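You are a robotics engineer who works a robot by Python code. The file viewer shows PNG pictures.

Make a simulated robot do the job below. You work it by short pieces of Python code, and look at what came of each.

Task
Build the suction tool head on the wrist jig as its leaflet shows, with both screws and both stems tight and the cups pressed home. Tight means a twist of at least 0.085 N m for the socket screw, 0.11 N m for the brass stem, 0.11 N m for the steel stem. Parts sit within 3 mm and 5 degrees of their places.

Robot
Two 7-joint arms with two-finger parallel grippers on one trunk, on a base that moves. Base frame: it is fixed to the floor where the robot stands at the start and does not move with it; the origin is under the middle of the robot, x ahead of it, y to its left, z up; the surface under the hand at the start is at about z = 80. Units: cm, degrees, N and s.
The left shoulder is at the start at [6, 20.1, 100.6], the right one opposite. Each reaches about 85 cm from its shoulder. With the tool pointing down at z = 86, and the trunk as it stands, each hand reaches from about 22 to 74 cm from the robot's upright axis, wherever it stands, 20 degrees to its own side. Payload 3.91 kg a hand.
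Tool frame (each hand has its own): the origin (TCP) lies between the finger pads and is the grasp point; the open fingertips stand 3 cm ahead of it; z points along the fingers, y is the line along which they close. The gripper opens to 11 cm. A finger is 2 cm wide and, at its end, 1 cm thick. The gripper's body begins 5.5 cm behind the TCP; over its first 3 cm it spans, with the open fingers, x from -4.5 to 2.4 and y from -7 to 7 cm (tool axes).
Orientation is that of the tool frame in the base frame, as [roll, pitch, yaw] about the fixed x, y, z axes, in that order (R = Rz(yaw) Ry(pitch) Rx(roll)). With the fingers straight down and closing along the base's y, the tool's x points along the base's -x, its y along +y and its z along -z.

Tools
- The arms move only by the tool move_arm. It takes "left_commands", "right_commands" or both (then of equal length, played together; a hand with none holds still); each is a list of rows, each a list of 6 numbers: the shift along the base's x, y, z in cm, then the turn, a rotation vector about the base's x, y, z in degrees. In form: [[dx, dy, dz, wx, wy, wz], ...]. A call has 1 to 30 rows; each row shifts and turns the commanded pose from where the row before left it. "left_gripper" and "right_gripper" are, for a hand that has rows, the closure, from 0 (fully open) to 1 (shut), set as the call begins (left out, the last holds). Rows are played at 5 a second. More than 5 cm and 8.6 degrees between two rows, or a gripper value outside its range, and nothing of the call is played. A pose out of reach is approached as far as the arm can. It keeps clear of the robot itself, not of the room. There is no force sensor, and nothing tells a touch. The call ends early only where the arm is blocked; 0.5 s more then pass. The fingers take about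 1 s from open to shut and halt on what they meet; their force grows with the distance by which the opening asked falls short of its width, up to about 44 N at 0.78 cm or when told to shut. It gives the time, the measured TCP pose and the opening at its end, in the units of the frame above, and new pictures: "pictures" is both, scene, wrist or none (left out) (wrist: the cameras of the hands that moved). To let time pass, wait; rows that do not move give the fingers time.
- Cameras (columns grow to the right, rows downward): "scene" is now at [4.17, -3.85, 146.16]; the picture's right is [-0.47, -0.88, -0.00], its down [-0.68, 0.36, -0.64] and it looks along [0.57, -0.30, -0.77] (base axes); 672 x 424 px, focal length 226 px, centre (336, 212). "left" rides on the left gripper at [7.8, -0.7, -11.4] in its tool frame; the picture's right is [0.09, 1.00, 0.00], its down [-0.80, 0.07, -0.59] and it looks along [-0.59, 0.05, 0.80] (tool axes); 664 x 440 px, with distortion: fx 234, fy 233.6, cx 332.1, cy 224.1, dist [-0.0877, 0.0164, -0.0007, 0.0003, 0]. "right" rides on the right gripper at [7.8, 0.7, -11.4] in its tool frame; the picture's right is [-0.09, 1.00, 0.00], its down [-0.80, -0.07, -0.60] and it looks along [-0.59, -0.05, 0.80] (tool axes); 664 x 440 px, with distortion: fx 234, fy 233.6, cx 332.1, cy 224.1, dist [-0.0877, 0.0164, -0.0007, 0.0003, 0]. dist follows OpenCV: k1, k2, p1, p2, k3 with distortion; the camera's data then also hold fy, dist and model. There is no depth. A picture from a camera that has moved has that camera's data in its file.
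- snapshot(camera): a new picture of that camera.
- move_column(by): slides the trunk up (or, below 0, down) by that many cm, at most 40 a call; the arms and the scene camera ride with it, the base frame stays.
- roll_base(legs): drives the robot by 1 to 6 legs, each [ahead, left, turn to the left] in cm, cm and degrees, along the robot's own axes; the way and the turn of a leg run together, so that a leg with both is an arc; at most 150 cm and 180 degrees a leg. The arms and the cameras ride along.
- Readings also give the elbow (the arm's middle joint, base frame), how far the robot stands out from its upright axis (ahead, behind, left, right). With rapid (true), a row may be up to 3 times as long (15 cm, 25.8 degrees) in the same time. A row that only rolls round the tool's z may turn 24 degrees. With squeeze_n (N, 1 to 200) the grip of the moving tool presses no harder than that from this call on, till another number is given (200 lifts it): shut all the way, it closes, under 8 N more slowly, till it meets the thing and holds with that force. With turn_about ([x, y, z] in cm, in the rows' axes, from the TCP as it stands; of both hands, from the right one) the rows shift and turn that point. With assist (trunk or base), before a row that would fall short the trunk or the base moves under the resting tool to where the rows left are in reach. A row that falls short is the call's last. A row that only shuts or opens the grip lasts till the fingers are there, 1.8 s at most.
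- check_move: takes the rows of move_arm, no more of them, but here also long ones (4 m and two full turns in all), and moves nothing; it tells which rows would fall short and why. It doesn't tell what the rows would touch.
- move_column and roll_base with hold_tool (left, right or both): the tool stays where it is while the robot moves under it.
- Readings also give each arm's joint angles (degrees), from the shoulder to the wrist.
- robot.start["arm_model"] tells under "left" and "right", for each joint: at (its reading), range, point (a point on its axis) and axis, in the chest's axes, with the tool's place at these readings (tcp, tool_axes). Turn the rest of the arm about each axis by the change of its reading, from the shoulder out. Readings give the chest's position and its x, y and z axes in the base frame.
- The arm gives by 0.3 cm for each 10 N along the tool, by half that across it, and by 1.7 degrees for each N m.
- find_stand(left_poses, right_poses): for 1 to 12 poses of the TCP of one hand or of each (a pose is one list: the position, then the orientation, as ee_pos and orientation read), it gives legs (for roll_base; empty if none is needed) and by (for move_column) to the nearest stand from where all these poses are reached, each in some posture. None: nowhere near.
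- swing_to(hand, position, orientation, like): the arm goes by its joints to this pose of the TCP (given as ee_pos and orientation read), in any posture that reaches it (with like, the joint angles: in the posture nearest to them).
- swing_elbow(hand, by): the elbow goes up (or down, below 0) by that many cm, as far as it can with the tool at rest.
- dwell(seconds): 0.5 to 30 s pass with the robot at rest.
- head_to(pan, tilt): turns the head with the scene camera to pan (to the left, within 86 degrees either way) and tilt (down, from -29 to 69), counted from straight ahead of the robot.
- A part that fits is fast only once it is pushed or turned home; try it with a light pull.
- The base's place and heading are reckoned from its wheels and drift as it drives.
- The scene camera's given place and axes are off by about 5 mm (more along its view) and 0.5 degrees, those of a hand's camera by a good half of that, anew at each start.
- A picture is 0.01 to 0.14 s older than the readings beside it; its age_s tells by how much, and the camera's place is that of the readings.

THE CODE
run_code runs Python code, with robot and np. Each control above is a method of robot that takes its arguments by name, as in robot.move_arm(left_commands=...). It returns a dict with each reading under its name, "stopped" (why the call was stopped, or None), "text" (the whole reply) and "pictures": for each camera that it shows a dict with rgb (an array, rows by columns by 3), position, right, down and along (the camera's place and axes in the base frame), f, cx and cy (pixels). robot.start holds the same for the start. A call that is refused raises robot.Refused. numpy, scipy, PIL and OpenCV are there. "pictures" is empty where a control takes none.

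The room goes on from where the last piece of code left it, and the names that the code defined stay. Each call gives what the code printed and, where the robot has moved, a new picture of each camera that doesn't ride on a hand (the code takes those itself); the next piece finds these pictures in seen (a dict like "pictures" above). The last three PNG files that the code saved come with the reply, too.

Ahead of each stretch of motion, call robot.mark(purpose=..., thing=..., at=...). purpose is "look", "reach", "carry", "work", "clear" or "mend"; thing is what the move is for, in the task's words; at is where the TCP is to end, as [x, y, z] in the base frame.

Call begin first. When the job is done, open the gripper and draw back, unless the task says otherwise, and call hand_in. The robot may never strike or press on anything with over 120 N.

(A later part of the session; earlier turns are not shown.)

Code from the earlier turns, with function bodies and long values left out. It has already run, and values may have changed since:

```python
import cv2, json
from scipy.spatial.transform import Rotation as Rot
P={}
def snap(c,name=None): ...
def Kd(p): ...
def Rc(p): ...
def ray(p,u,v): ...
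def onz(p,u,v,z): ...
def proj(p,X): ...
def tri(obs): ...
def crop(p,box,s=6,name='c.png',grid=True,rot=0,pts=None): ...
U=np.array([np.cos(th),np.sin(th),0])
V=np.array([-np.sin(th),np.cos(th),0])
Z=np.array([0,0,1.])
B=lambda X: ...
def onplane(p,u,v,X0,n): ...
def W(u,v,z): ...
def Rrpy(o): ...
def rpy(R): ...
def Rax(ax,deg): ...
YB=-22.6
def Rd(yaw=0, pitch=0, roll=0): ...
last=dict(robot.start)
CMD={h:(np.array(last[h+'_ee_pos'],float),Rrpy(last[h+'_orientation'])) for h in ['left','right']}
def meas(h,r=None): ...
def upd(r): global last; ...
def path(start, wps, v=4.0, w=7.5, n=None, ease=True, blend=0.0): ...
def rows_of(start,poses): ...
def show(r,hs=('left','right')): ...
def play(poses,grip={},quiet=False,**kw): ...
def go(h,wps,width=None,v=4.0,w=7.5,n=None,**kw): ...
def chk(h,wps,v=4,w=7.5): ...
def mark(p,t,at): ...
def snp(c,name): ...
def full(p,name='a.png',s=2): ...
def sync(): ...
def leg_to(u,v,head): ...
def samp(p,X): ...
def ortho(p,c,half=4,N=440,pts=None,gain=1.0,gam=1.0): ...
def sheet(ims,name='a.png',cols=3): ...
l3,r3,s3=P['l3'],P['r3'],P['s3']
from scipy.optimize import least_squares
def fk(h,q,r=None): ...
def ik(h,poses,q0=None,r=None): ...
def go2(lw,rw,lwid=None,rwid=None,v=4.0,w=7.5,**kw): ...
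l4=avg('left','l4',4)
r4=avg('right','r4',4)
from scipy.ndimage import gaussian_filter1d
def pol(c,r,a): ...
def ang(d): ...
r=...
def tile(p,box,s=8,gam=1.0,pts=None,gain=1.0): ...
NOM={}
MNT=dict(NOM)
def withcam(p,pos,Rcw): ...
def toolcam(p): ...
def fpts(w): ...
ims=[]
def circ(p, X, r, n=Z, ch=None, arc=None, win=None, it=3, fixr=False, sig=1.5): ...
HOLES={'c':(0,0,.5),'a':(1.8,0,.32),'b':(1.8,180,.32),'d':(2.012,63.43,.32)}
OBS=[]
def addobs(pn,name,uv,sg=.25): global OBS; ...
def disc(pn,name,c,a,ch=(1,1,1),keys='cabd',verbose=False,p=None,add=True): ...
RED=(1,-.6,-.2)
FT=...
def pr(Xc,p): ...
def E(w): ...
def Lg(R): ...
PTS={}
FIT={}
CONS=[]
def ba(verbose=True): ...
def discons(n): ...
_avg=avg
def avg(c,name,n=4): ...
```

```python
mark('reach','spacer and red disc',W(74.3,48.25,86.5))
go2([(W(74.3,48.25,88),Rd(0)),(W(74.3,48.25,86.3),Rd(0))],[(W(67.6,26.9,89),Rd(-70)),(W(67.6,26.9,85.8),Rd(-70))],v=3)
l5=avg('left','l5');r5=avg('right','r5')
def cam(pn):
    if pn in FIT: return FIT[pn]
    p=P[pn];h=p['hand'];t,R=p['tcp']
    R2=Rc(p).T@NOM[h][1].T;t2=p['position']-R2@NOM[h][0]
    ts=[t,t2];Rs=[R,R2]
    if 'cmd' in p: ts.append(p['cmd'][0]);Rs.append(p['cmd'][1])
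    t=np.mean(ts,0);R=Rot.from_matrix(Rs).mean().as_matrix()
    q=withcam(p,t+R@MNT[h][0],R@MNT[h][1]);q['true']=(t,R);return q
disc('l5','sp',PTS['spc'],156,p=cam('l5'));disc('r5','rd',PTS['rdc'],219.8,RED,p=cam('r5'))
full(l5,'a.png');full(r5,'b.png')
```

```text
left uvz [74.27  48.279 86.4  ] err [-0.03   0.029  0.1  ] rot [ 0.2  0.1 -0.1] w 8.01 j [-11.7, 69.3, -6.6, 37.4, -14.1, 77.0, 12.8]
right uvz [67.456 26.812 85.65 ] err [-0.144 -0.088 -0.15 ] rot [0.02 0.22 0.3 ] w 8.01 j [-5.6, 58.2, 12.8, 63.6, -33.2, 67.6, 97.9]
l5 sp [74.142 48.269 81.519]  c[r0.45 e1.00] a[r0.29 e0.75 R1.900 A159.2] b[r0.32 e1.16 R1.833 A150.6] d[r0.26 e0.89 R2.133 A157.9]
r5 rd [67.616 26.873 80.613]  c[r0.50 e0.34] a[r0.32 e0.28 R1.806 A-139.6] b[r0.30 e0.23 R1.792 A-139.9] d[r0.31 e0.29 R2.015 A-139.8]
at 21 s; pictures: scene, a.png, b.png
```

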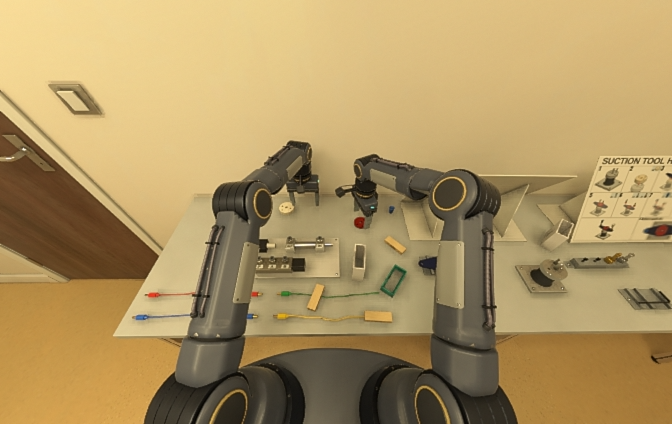

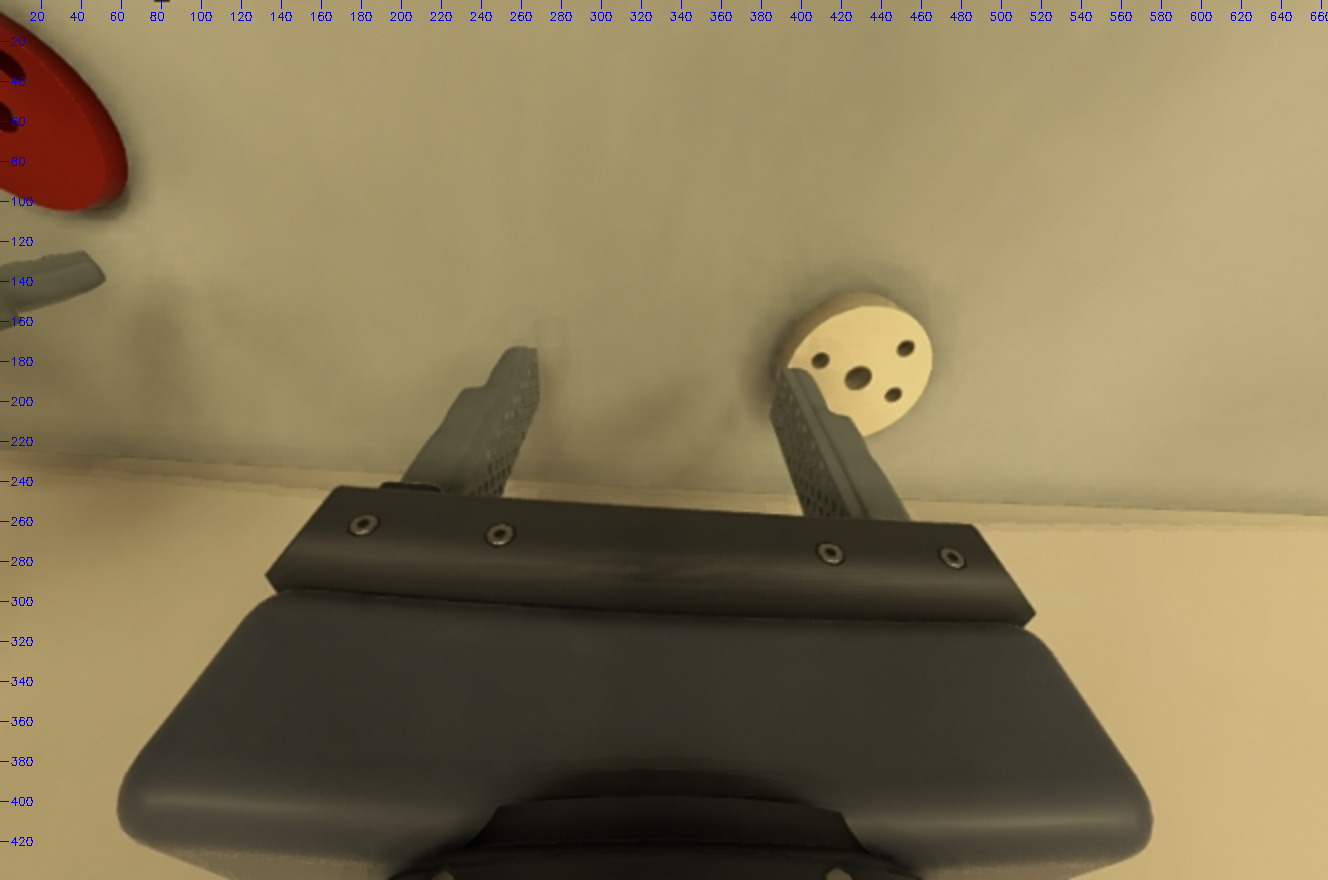

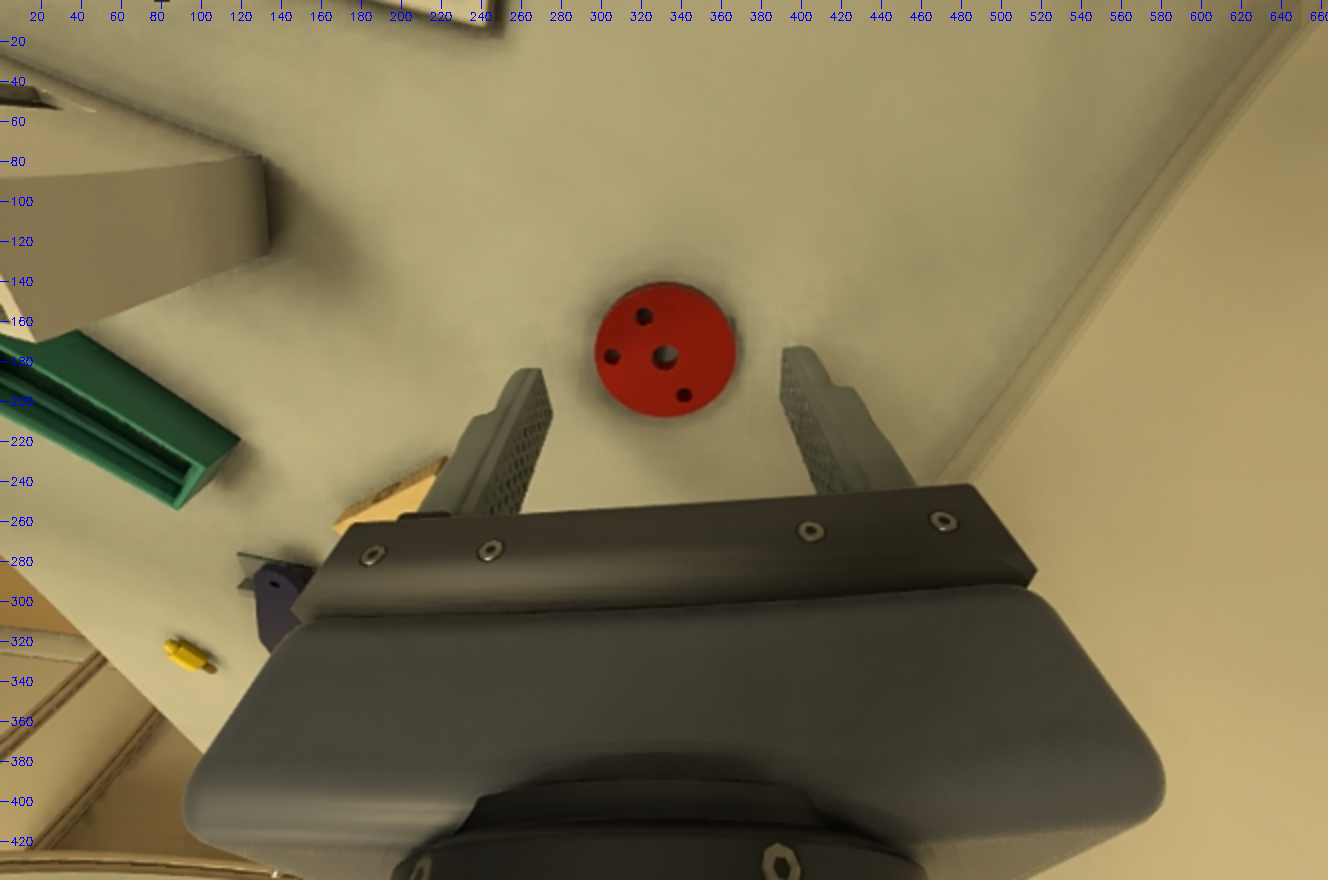

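```python
c5=cam('l5')
o=disc('l5','sp2',onz(c5,429,188.5,81.5),156,p=c5)
s5=avg('scene','s5')
l5b=avg('left','l5b');print(np.abs(l5b['f32']-l5['f32']).max(),np.abs(l5b['f32']-l5['f32']).mean())
sheet([tile(s3,(380,150,672,320),3),tile(s5,(380,150,672,320),3)],cols=1)
sheet([tile(s3,(200,180,430,330),4),tile(s5,(200,180,430,330),4)],'b.png',cols=1)
```

```text
l5 sp2 [74.252 56.021 81.5  ]  c[r0.52 e0.14] a[r0.33 e0.16 R1.782 A160.7] b[r0.33 e0.11 R1.792 A160.7] d[r0.33 e0.12 R1.996 A161.0]
5.5 1.9362875
at 21 s; pictures: a.png, b.png
```

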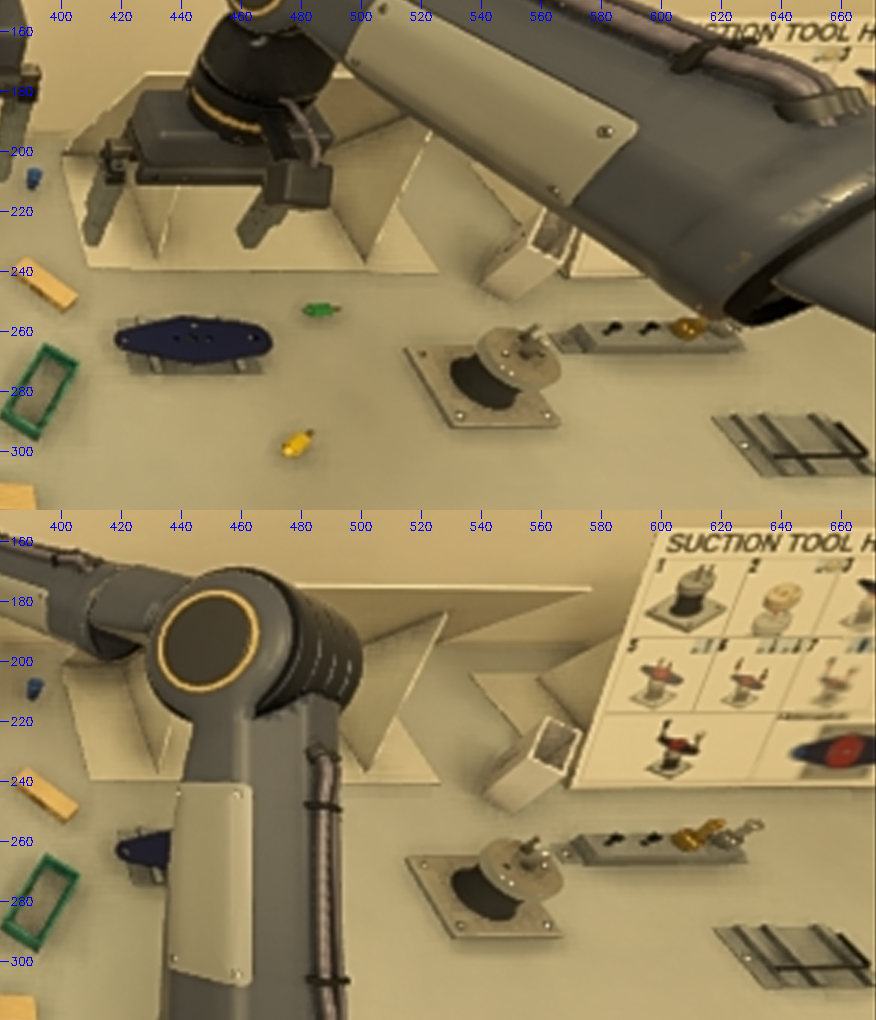

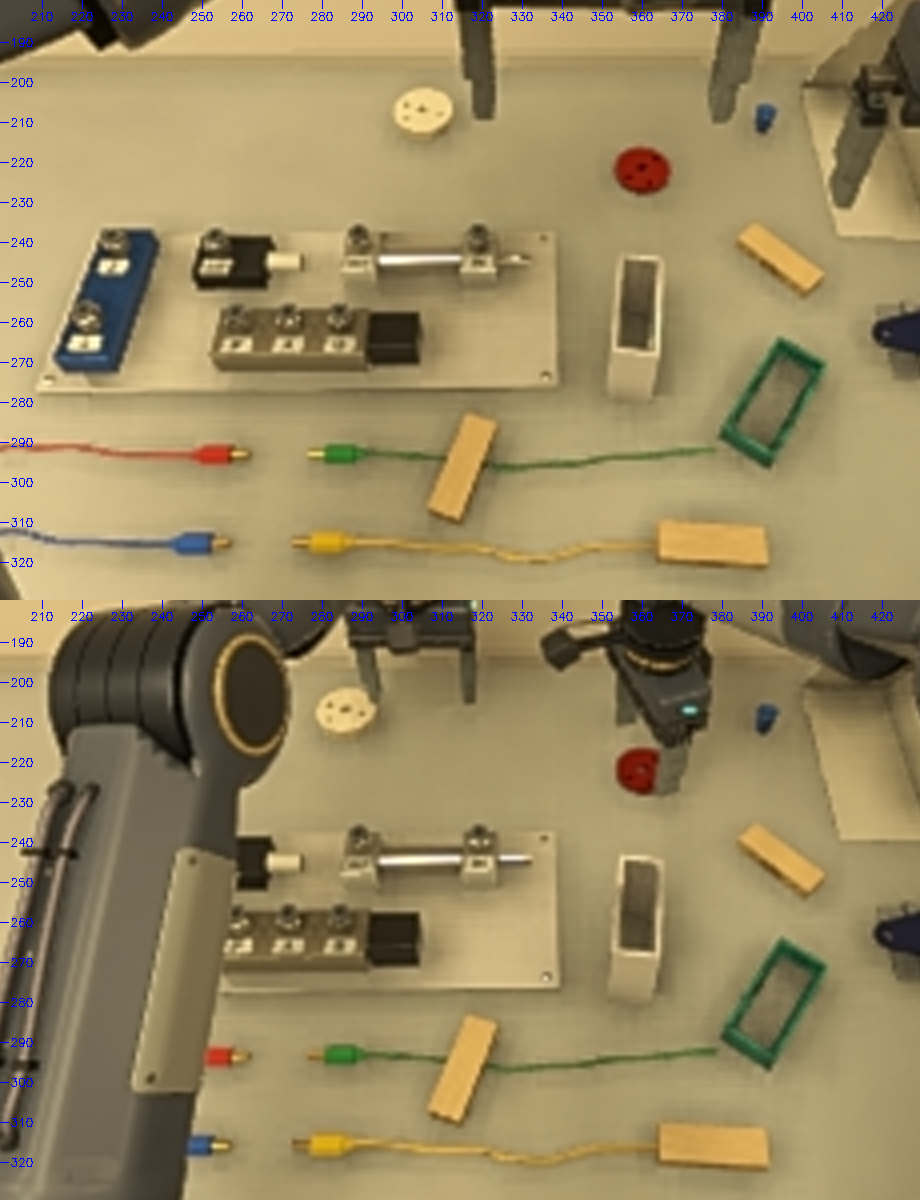

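```python
discons('sp2')
mark('mend','spacer',W(74.27,56.0,85.8))
go('left',[(W(74.27,56.0,85.8),Rd(0))],v=3)
l6=avg('left','l6');c6=cam('l6')
o=disc('l6','sp2',W(74.25,56.02,81.5),160.7,p=c6)
ba(2)
sheet([ortho(FIT['l6'],B(PTS['sp2c']),4,660),ortho(FIT['r5'],B(PTS['rdc']),4,660,gain=1.3)],cols=2)
```

```text
left uvz [74.129 56.084 85.79 ] err [-0.141  0.084 -0.01 ] rot [ 0.1  0.1 -0.1] w 8.01 j [-5.0, 65.3, -6.9, 41.4, -14.3, 74.5, 6.0]
l6 sp2 [74.283 56.05  81.5  ]  c[r0.53 e0.15] a[r0.34 e0.14 R1.792 A161.0] b[r0.34 e0.11 R1.801 A161.0] d[r0.34 e0.11 R1.999 A161.1]
cost 58.97922268659956 166
mountL [-0.147  0.181  0.309 -0.322  0.06  -0.015] [0.061 0.046 0.084 0.136 0.146 0.107]
mountR [-0.078  0.072  0.102 -0.039  0.048  0.024] [0.064 0.052 0.088 0.153 0.157 0.112]
ft [-0.018 -0.006  0.05 ]
l3 n 8 rms 0.09 true-read [-0.114  0.044 -0.093] 
l4 n 8 rms 0.06 true-read [-0.187 -0.011 -0.083] ('true-cmd', array([-0.15 ,  0.054,  0.097]), array([ 0.15 ,  0.055, -0.098]))
l5 n 4 rms 0.03 true-read [-0.091 -0.009 -0.065] ('true-cmd', array([-0.121,  0.02 ,  0.035]), array([ 0.11 ,  0.042, -0.04 ]))
l6 n 4 rms 0.04 true-read [-0.04   0.055 -0.018] ('true-cmd', array([-0.18 ,  0.139, -0.028]), array([ 0.019,  0.058, -0.061]))
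r3 n 4 rms 0.13 true-read [-0.092 -0.019 -0.056] 
r4 n 8 rms 0.07 true-read [ 0.088 -0.054  0.019] ('true-cmd', array([-0.096, -0.024, -0.041]), array([-0.095, -0.01 ,  0.085]))
r5 n 4 rms 0.02 true-read [0.053 0.043 0.044] ('true-cmd', array([-0.091, -0.045, -0.106]), array([0.003, 0.143, 0.243]))
ft rms [0.28, 0.24, 0.29, 0.36]
rda [66.421 28.247 80.604] [0.054 0.067 0.126]
rdb [68.74  25.498 80.602] [0.055 0.071 0.125]
rdc [67.58  26.87  80.602] [0.054 0.068 0.126]
rdd [65.632 26.392 80.603] [0.055 0.068 0.126]
sp2a [74.87  57.768 81.438] [0.094 0.057 0.149]
sp2b [73.687 54.367 81.439] [0.089 0.056 0.15 ]
sp2c [74.278 56.069 81.439] [0.091 0.056 0.15 ]
sp2d [72.874 57.502 81.439] [0.089 0.059 0.15 ]
spa [74.957 49.938 81.518] [0.109 0.068 0.199]
spb [73.493 46.652 81.519] [0.105 0.066 0.199]
spc [74.226 48.294 81.518] [0.106 0.066 0.199]
spd [72.945 49.85  81.518] [0.107 0.067 0.199]
at 22 s; pictures: scene, a.png
```

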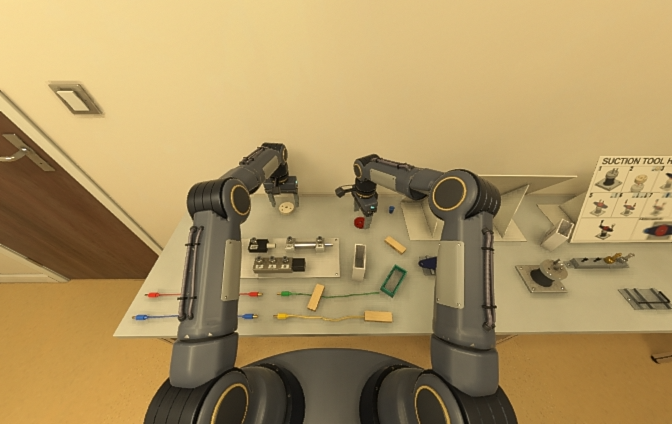

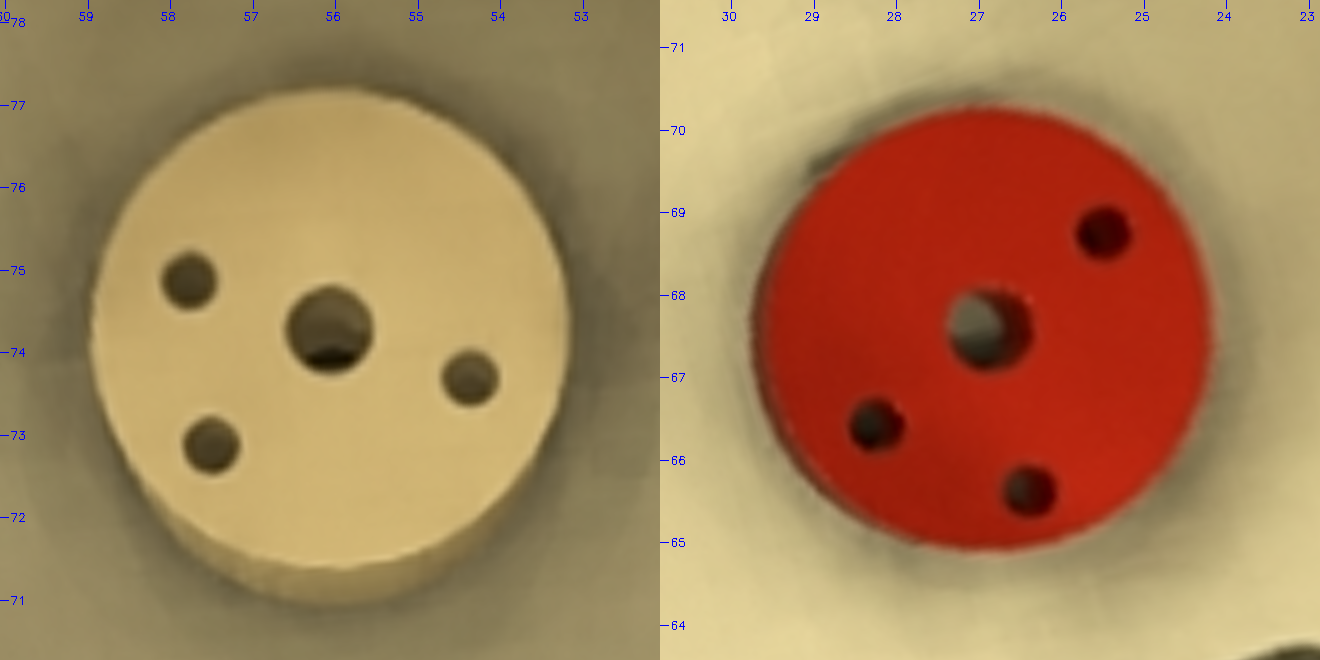

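```python
mark('reach','spacer and red disc',W(74.44,55.97,83.3))
go2([(W(74.44,55.97,83.3),Rd(0))],[(W(67.67,26.91,83.15),Rd(-70))],7.2,6.8,v=1.2)
l7=avg('left','l7');r7=avg('right','r7')
o=disc('l7','sp2',PTS['sp2c'],161,p=cam('l7'));o=disc('r7','rd',PTS['rdc'],220,RED,p=cam('r7'))
ba(1)
for pn,n in (('l7','sp2c'),('r7','rdc')):
    t,R=FIT[pn]['true'];print(pn,'centre in tool',R.T@(PTS[n]-t),B(t))
sheet([tile(l7,(250,130,410,260),4),tile(r7,(250,130,410,260),4)],cols=2)
```

```text
left uvz [74.331 56.147 83.29 ] err [-0.109  0.177 -0.01 ] rot [ 0.1  0.1 -0.1] w 7.18 j [-4.2, 67.5, -7.0, 41.5, -14.3, 72.1, 6.1]
right uvz [67.563 26.867 83.02 ] err [-0.107 -0.043 -0.13 ] rot [0.02 0.22 0.3 ] w 6.78 j [-4.5, 60.7, 13.3, 63.9, -34.9, 65.2, 98.7]
l7 sp2 [74.24  56.05  81.439]  c[r0.53 e0.16] a[r0.34 e0.15 R1.794 A161.1] b[r0.34 e0.15 R1.802 A160.7] d[r0.34 e0.17 R2.015 A161.3]
r7 rd [67.649 26.893 80.602]  c[r0.51 e0.29] a[r0.32 e0.24 R1.798 A-139.8] b[r0.32 e0.30 R1.815 A-139.9] d[r0.32 e0.28 R2.021 A-139.9]
cost 81.86848651409346 206
mountL [-0.152  0.177  0.322 -0.331  0.051 -0.031] [0.06  0.044 0.082 0.129 0.141 0.106]
mountR [-0.084  0.062  0.118 -0.066  0.038  0.008] [0.062 0.05  0.087 0.148 0.149 0.111]
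ft [-0.019 -0.006  0.046]
l3 n 8 rms 0.09 true-read [-0.11   0.044 -0.092] 
l4 n 8 rms 0.05 true-read [-0.182 -0.006 -0.08 ] ('true-cmd', array([-0.146,  0.06 ,  0.1  ]), array([ 0.152,  0.052, -0.096]))
l5 n 4 rms 0.04 true-read [-0.113 -0.011 -0.072] ('true-cmd', array([-0.143,  0.018,  0.028]), array([ 0.107,  0.047, -0.033]))
l6 n 4 rms 0.04 true-read [-0.064  0.055 -0.026] ('true-cmd', array([-0.205,  0.139, -0.036]), array([ 0.018,  0.063, -0.058]))
l7 n 4 rms 0.04 true-read [-0.092 -0.07  -0.051] ('true-cmd', array([-0.201,  0.107, -0.061]), array([ 0.076,  0.023, -0.065]))
r3 n 4 rms 0.14 true-read [-0.088 -0.022 -0.054] 
r4 n 8 rms 0.08 true-read [ 0.094 -0.045  0.02 ] ('true-cmd', array([-0.09 , -0.014, -0.04 ]), array([-0.091, -0.014,  0.088]))
r5 n 4 rms 0.03 true-read [0.071 0.061 0.046] ('true-cmd', array([-0.073, -0.027, -0.104]), array([0.007, 0.138, 0.243]))
r7 n 4 rms 0.07 true-read [0.016 0.061 0.036] ('true-cmd', array([-0.091,  0.018, -0.094]), array([-0.075,  0.173,  0.229]))
ft rms [0.29, 0.24, 0.29, 0.36]
l7 centre in tool [-0.024 -0.01   1.821] [74.239 56.077 83.239]
r7 centre in tool [-0.05   0.013  2.461] [67.579 26.928 83.056]
at 24 s; pictures: scene, a.png
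```

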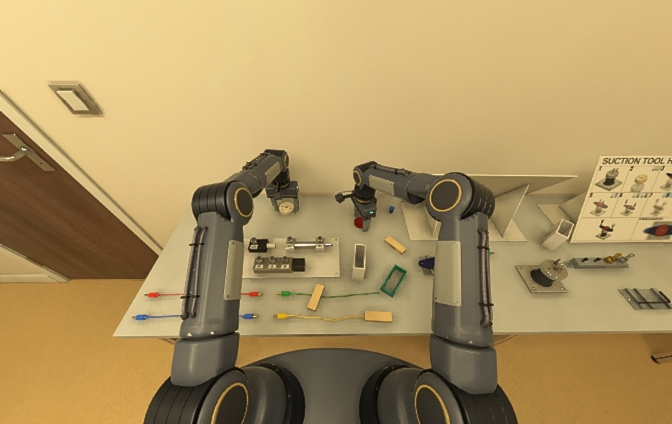

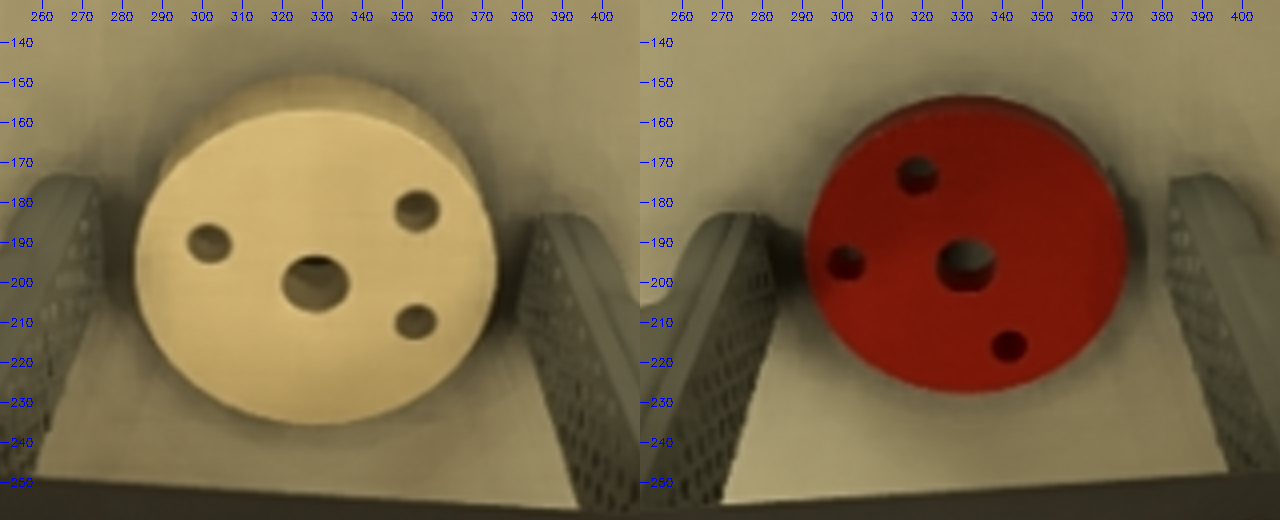

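```python
print('mid leg',B(onz(s3,447,360,0)))
mark('reach','spacer and red disc',CMD['left'][0])
play({'left':[CMD['left']],'right':[CMD['right']]},{'left':1,'right':1},squeeze_n=30)
l8=avg('left','l8',2);r8=avg('right','r8',2)
sheet([tile(l8,(250,130,410,260),4),tile(r8,(250,130,410,260),4)],cols=2)
if abs(last['left_width']-5.7)<.3 and abs(last['right_width']-5.3)<.3:
    mark('carry','spacer and red disc',W(50,54,99))
    go2([(W(73.5,56,90),Rd(0)),(W(66,55,98),Rd(-15)),(W(50,54,99),Rd(-70))],[(W(67.2,26.9,90),Rd(-70)),(W(62,25,98),Rd(-55)),(W(48,17,100),Rd(0))])
    l9=avg('left','l9');r9=avg('right','r9')
    sheet([tile(l9,(250,130,410,260),4),tile(r9,(250,130,410,260),4)],'b.png',cols=2)
```

```text
mid leg [ 34.661 -24.021   0.   ]
left uvz [74.3  56.09 83.34] err [-0.14  0.12  0.04] rot [ 0.1 -0.2 -0.1] w 5.66 j [-4.3, 67.2, -7.0, 41.9, -14.3, 71.7, 6.2]
right uvz [67.466 27.022 83.19 ] err [-0.204  0.112  0.04 ] rot [-0.15 -0.16  0.3 ] w 5.31 j [-4.6, 60.4, 13.2, 64.3, -35.0, 64.9, 98.9]
left uvz [49.87  54.175 99.05 ] err [-0.13   0.175  0.05 ] rot [-0.01  0.32  0.2 ] w 5.66 j [-9.0, 18.0, 6.4, 101.2, -22.9, 68.2, -44.6]
right uvz [ 47.986  17.093 100.09 ] err [-0.014  0.093  0.09 ] rot [ 0.1  0.3 -0. ] w 5.31 j [13.9, 14.7, 30.4, 104.3, -28.1, 71.4, 27.0]
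at 29 s; pictures: scene, a.png, b.png
```

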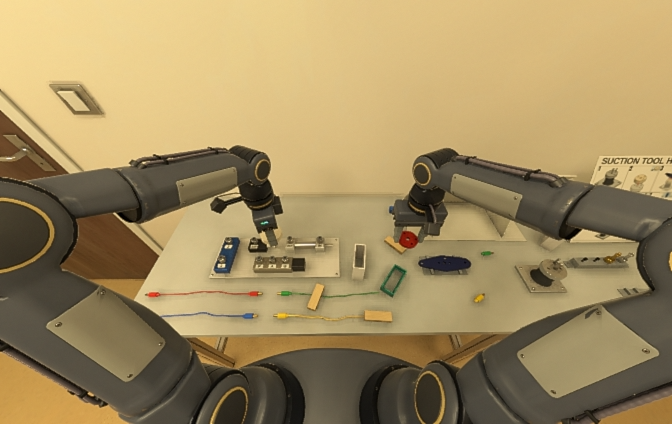

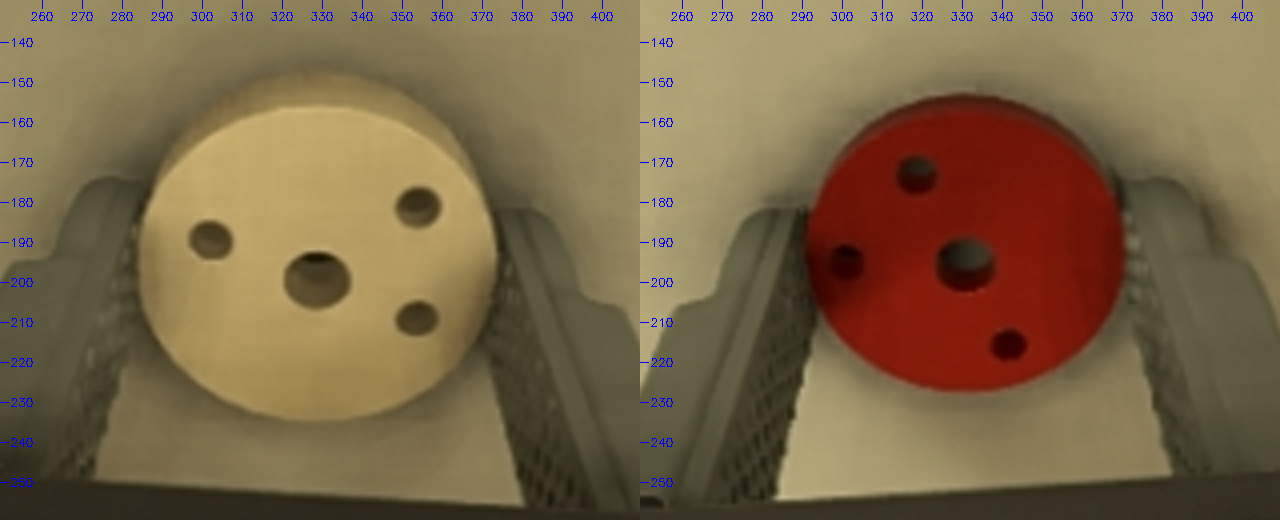

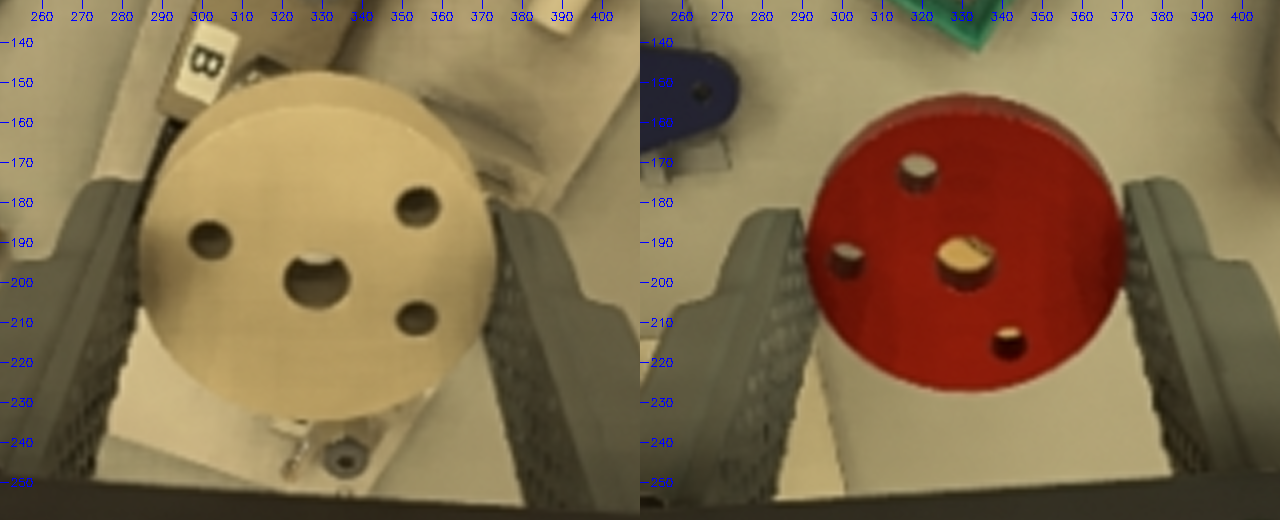

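```python
def drive(u,v,head=YB,legs=None):
    x0,y0,h0=last['robot x, y, heading']
    r=upd(robot.roll_base(legs=legs or [leg_to(u,v,head)]))
    x1,y1,h1=r['robot x, y, heading'];Rz=Rax(Z,h1-h0)
    for h in CMD:
        p,R=CMD[h];CMD[h]=(Rz@(p-[x0,y0,0])+[x1,y1,0],Rz@R)
    print('base',B(np.array([x1,y1,0])),h1);show(r);return r
mark('carry','spacer',W(43,-10,99))
drive(0,-27)
l10=avg('left','l10');r10=avg('right','r10');s10=avg('scene','s10')
full(l10,'a.png');full(r10,'b.png')
```

```text
base [ -0.135 -26.583   0.   ] -22.7
left uvz [42.267 -9.475 99.04 ] err [-0.252  0.211  0.04 ] rot [-0.01  0.32  0.3 ] w 5.66 j [-9.0, 18.1, 6.3, 101.2, -22.9, 68.2, -44.6]
right uvz [ 40.319 -46.431  99.96 ] err [-0.134  0.251 -0.04 ] rot [0.  0.3 0.1] w 5.31 j [13.9, 14.7, 30.4, 104.3, -28.1, 71.4, 27.1]
at 32 s; pictures: scene, a.png, b.png
```

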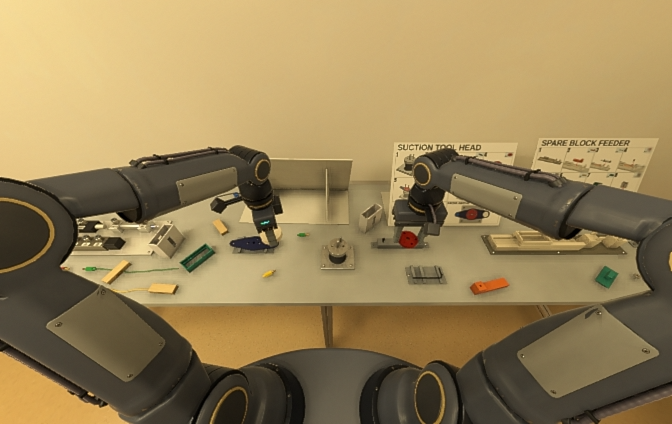

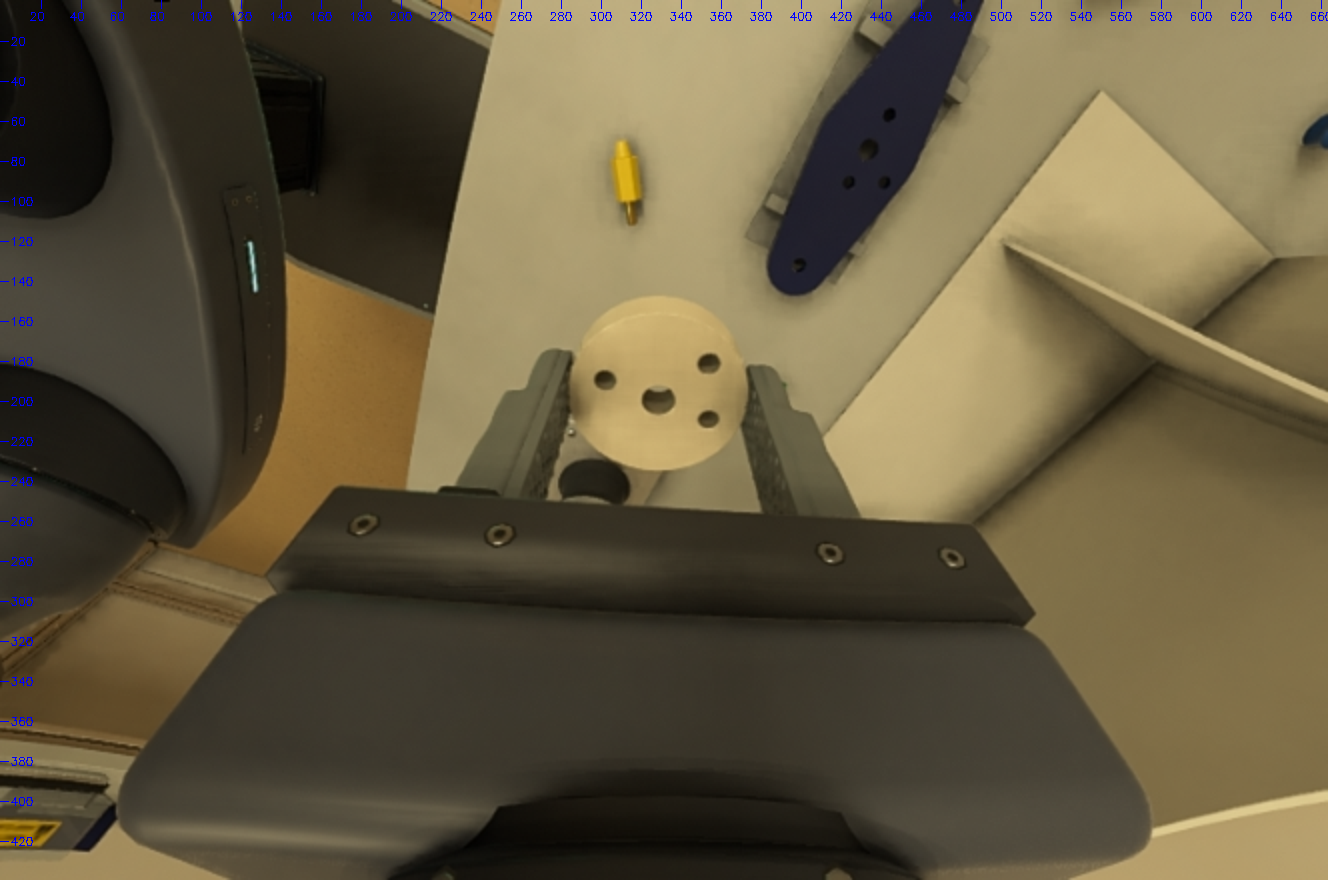

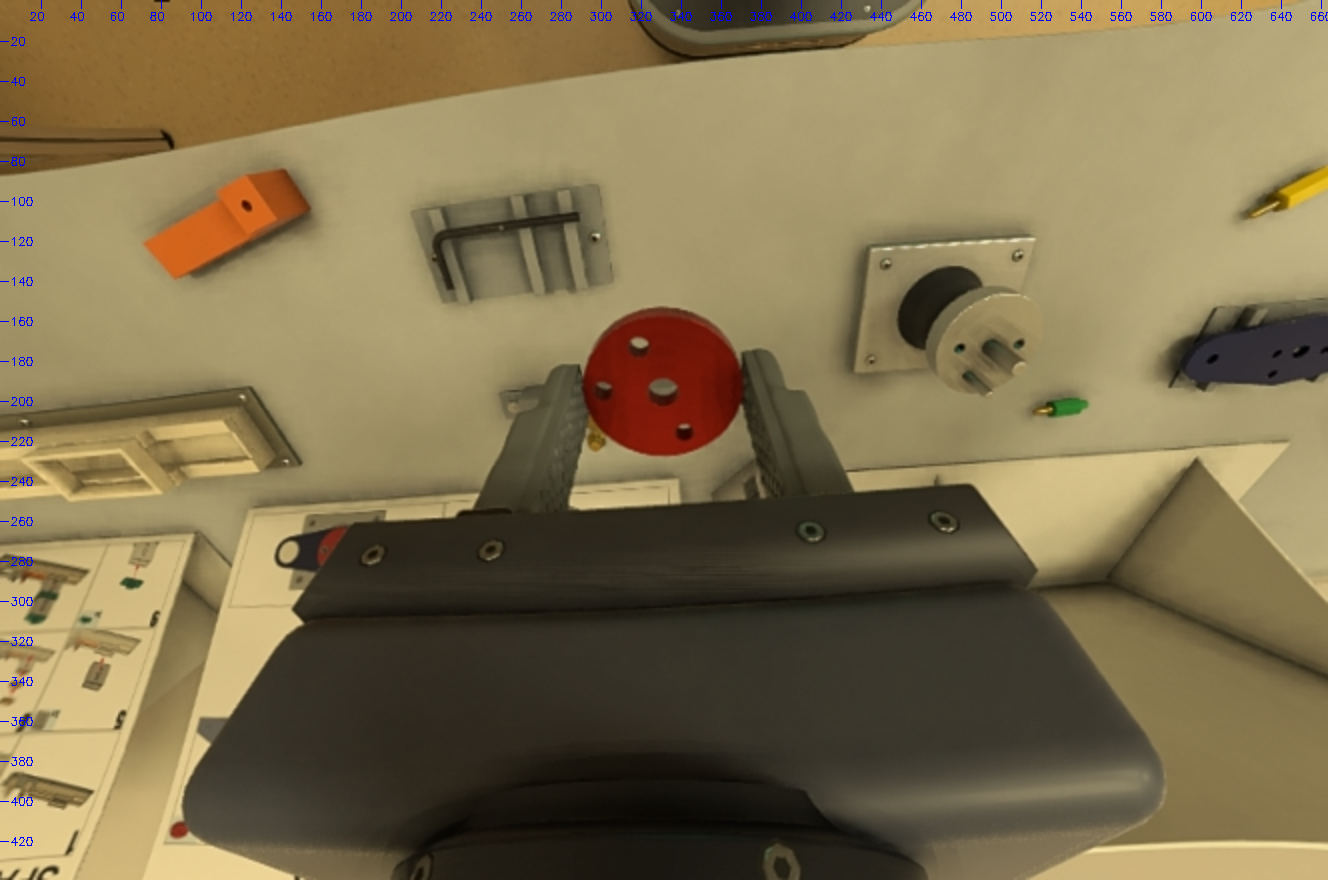

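```python
c=cam('r10');print(B(onz(c,480,173.5,87)),B(onz(c,509,171.5,87)),B(onz(c,509.5,183.5,90)))
mark('carry','spacer',W(44,-22,100))
go('left',[(W(43.5,-21.5,99),Rd(-135))])
l11=avg('left','l11');full(l11,'a.png')
sheet([ortho(cam('r10'),(44.7,-27.7,87),5,660),ortho(cam('l11'),(44.7,-27.7,87),5,660)],'b.png',cols=2)
```

```text
[ 44.752 -29.768  87.   ] [ 44.727 -26.274  87.   ] [ 44.631 -28.145  90.   ]
left uvz [ 43.28 -21.25  99.06] err [-0.22  0.25  0.06] rot [0.63 0.36 0.5 ] w 5.66 j [-13.5, 30.4, 20.7, 93.4, -28.7, 72.3, -89.4]
at 35 s; pictures: scene, a.png, b.png
```

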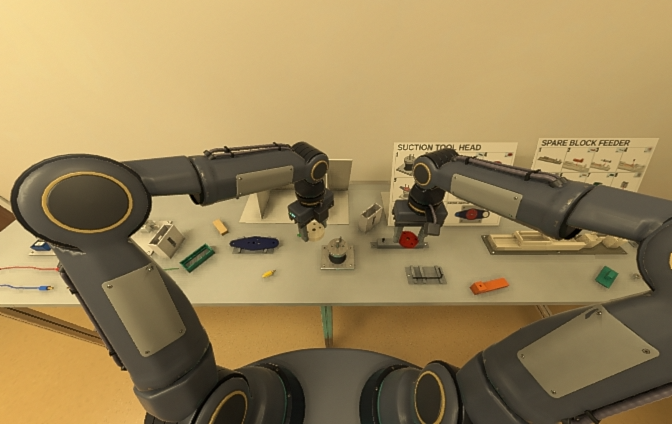

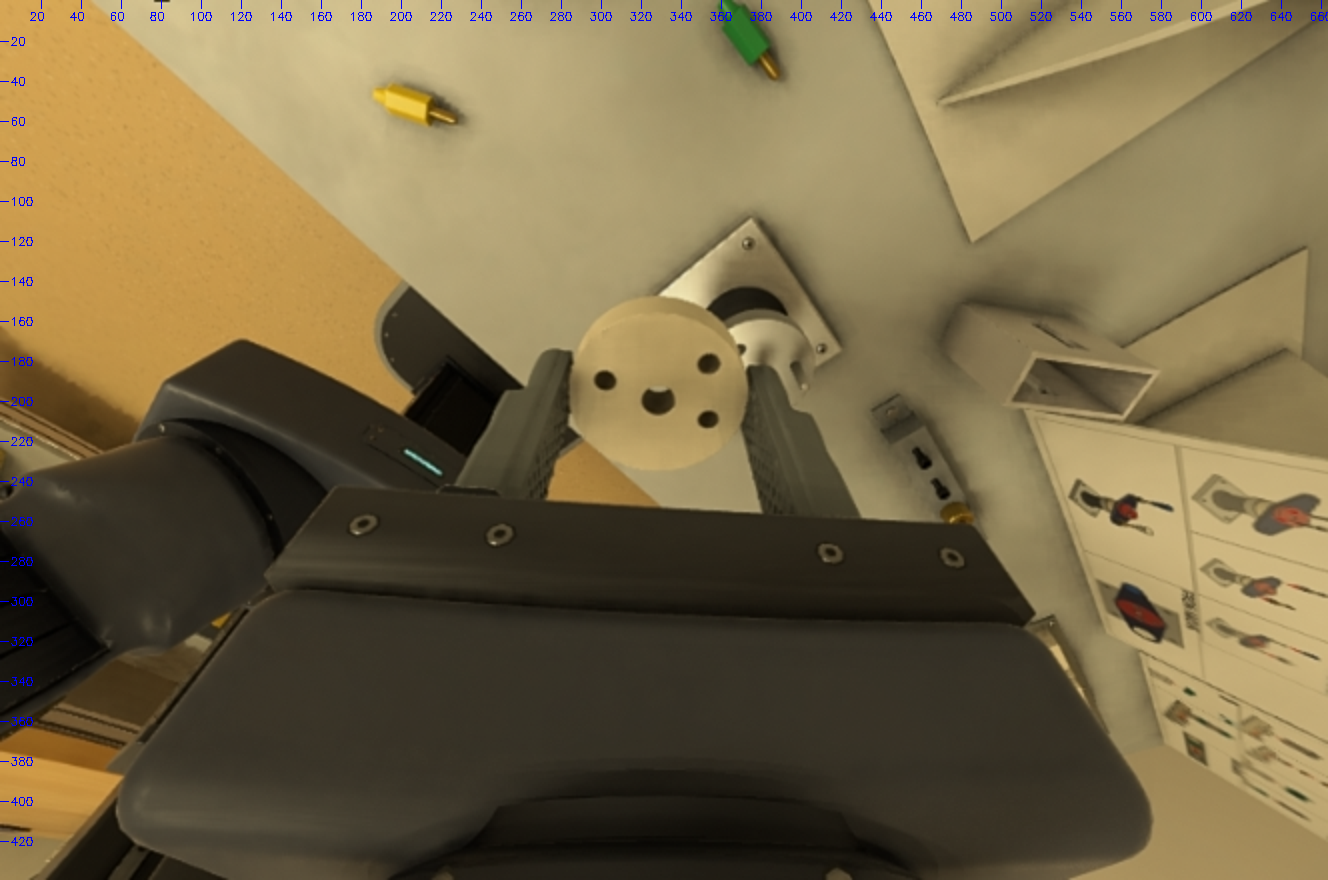

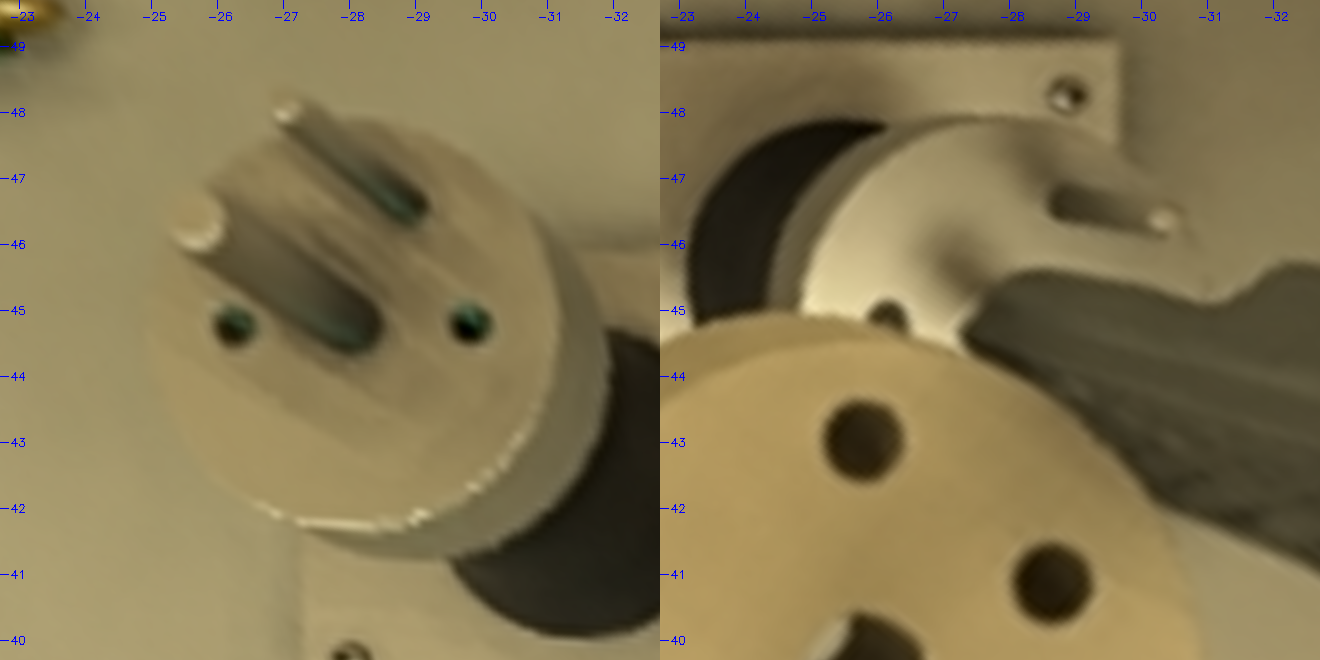

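```python
mark('carry','spacer',W(41.3,-28.7,97.5))
go('left',[(W(41.3,-28.7,97.5),Rd(-161))])
l12=avg('left','l12');r12=avg('right','r12');full(l12,'a.png')
sheet([ortho(cam('r12'),(44.7,-28,87),5,660),ortho(cam('l12'),(44.7,-28,87),5,660)],'b.png',cols=2)
```

```text
left uvz [ 41.081 -28.588  97.63 ] err [-0.219  0.112  0.13 ] rot [0.32 0.   0.6 ] w 5.66 j [-18.7, 37.3, 26.6, 92.3, -32.6, 71.6, -102.5]
at 36 s; pictures: scene, a.png, b.png
```

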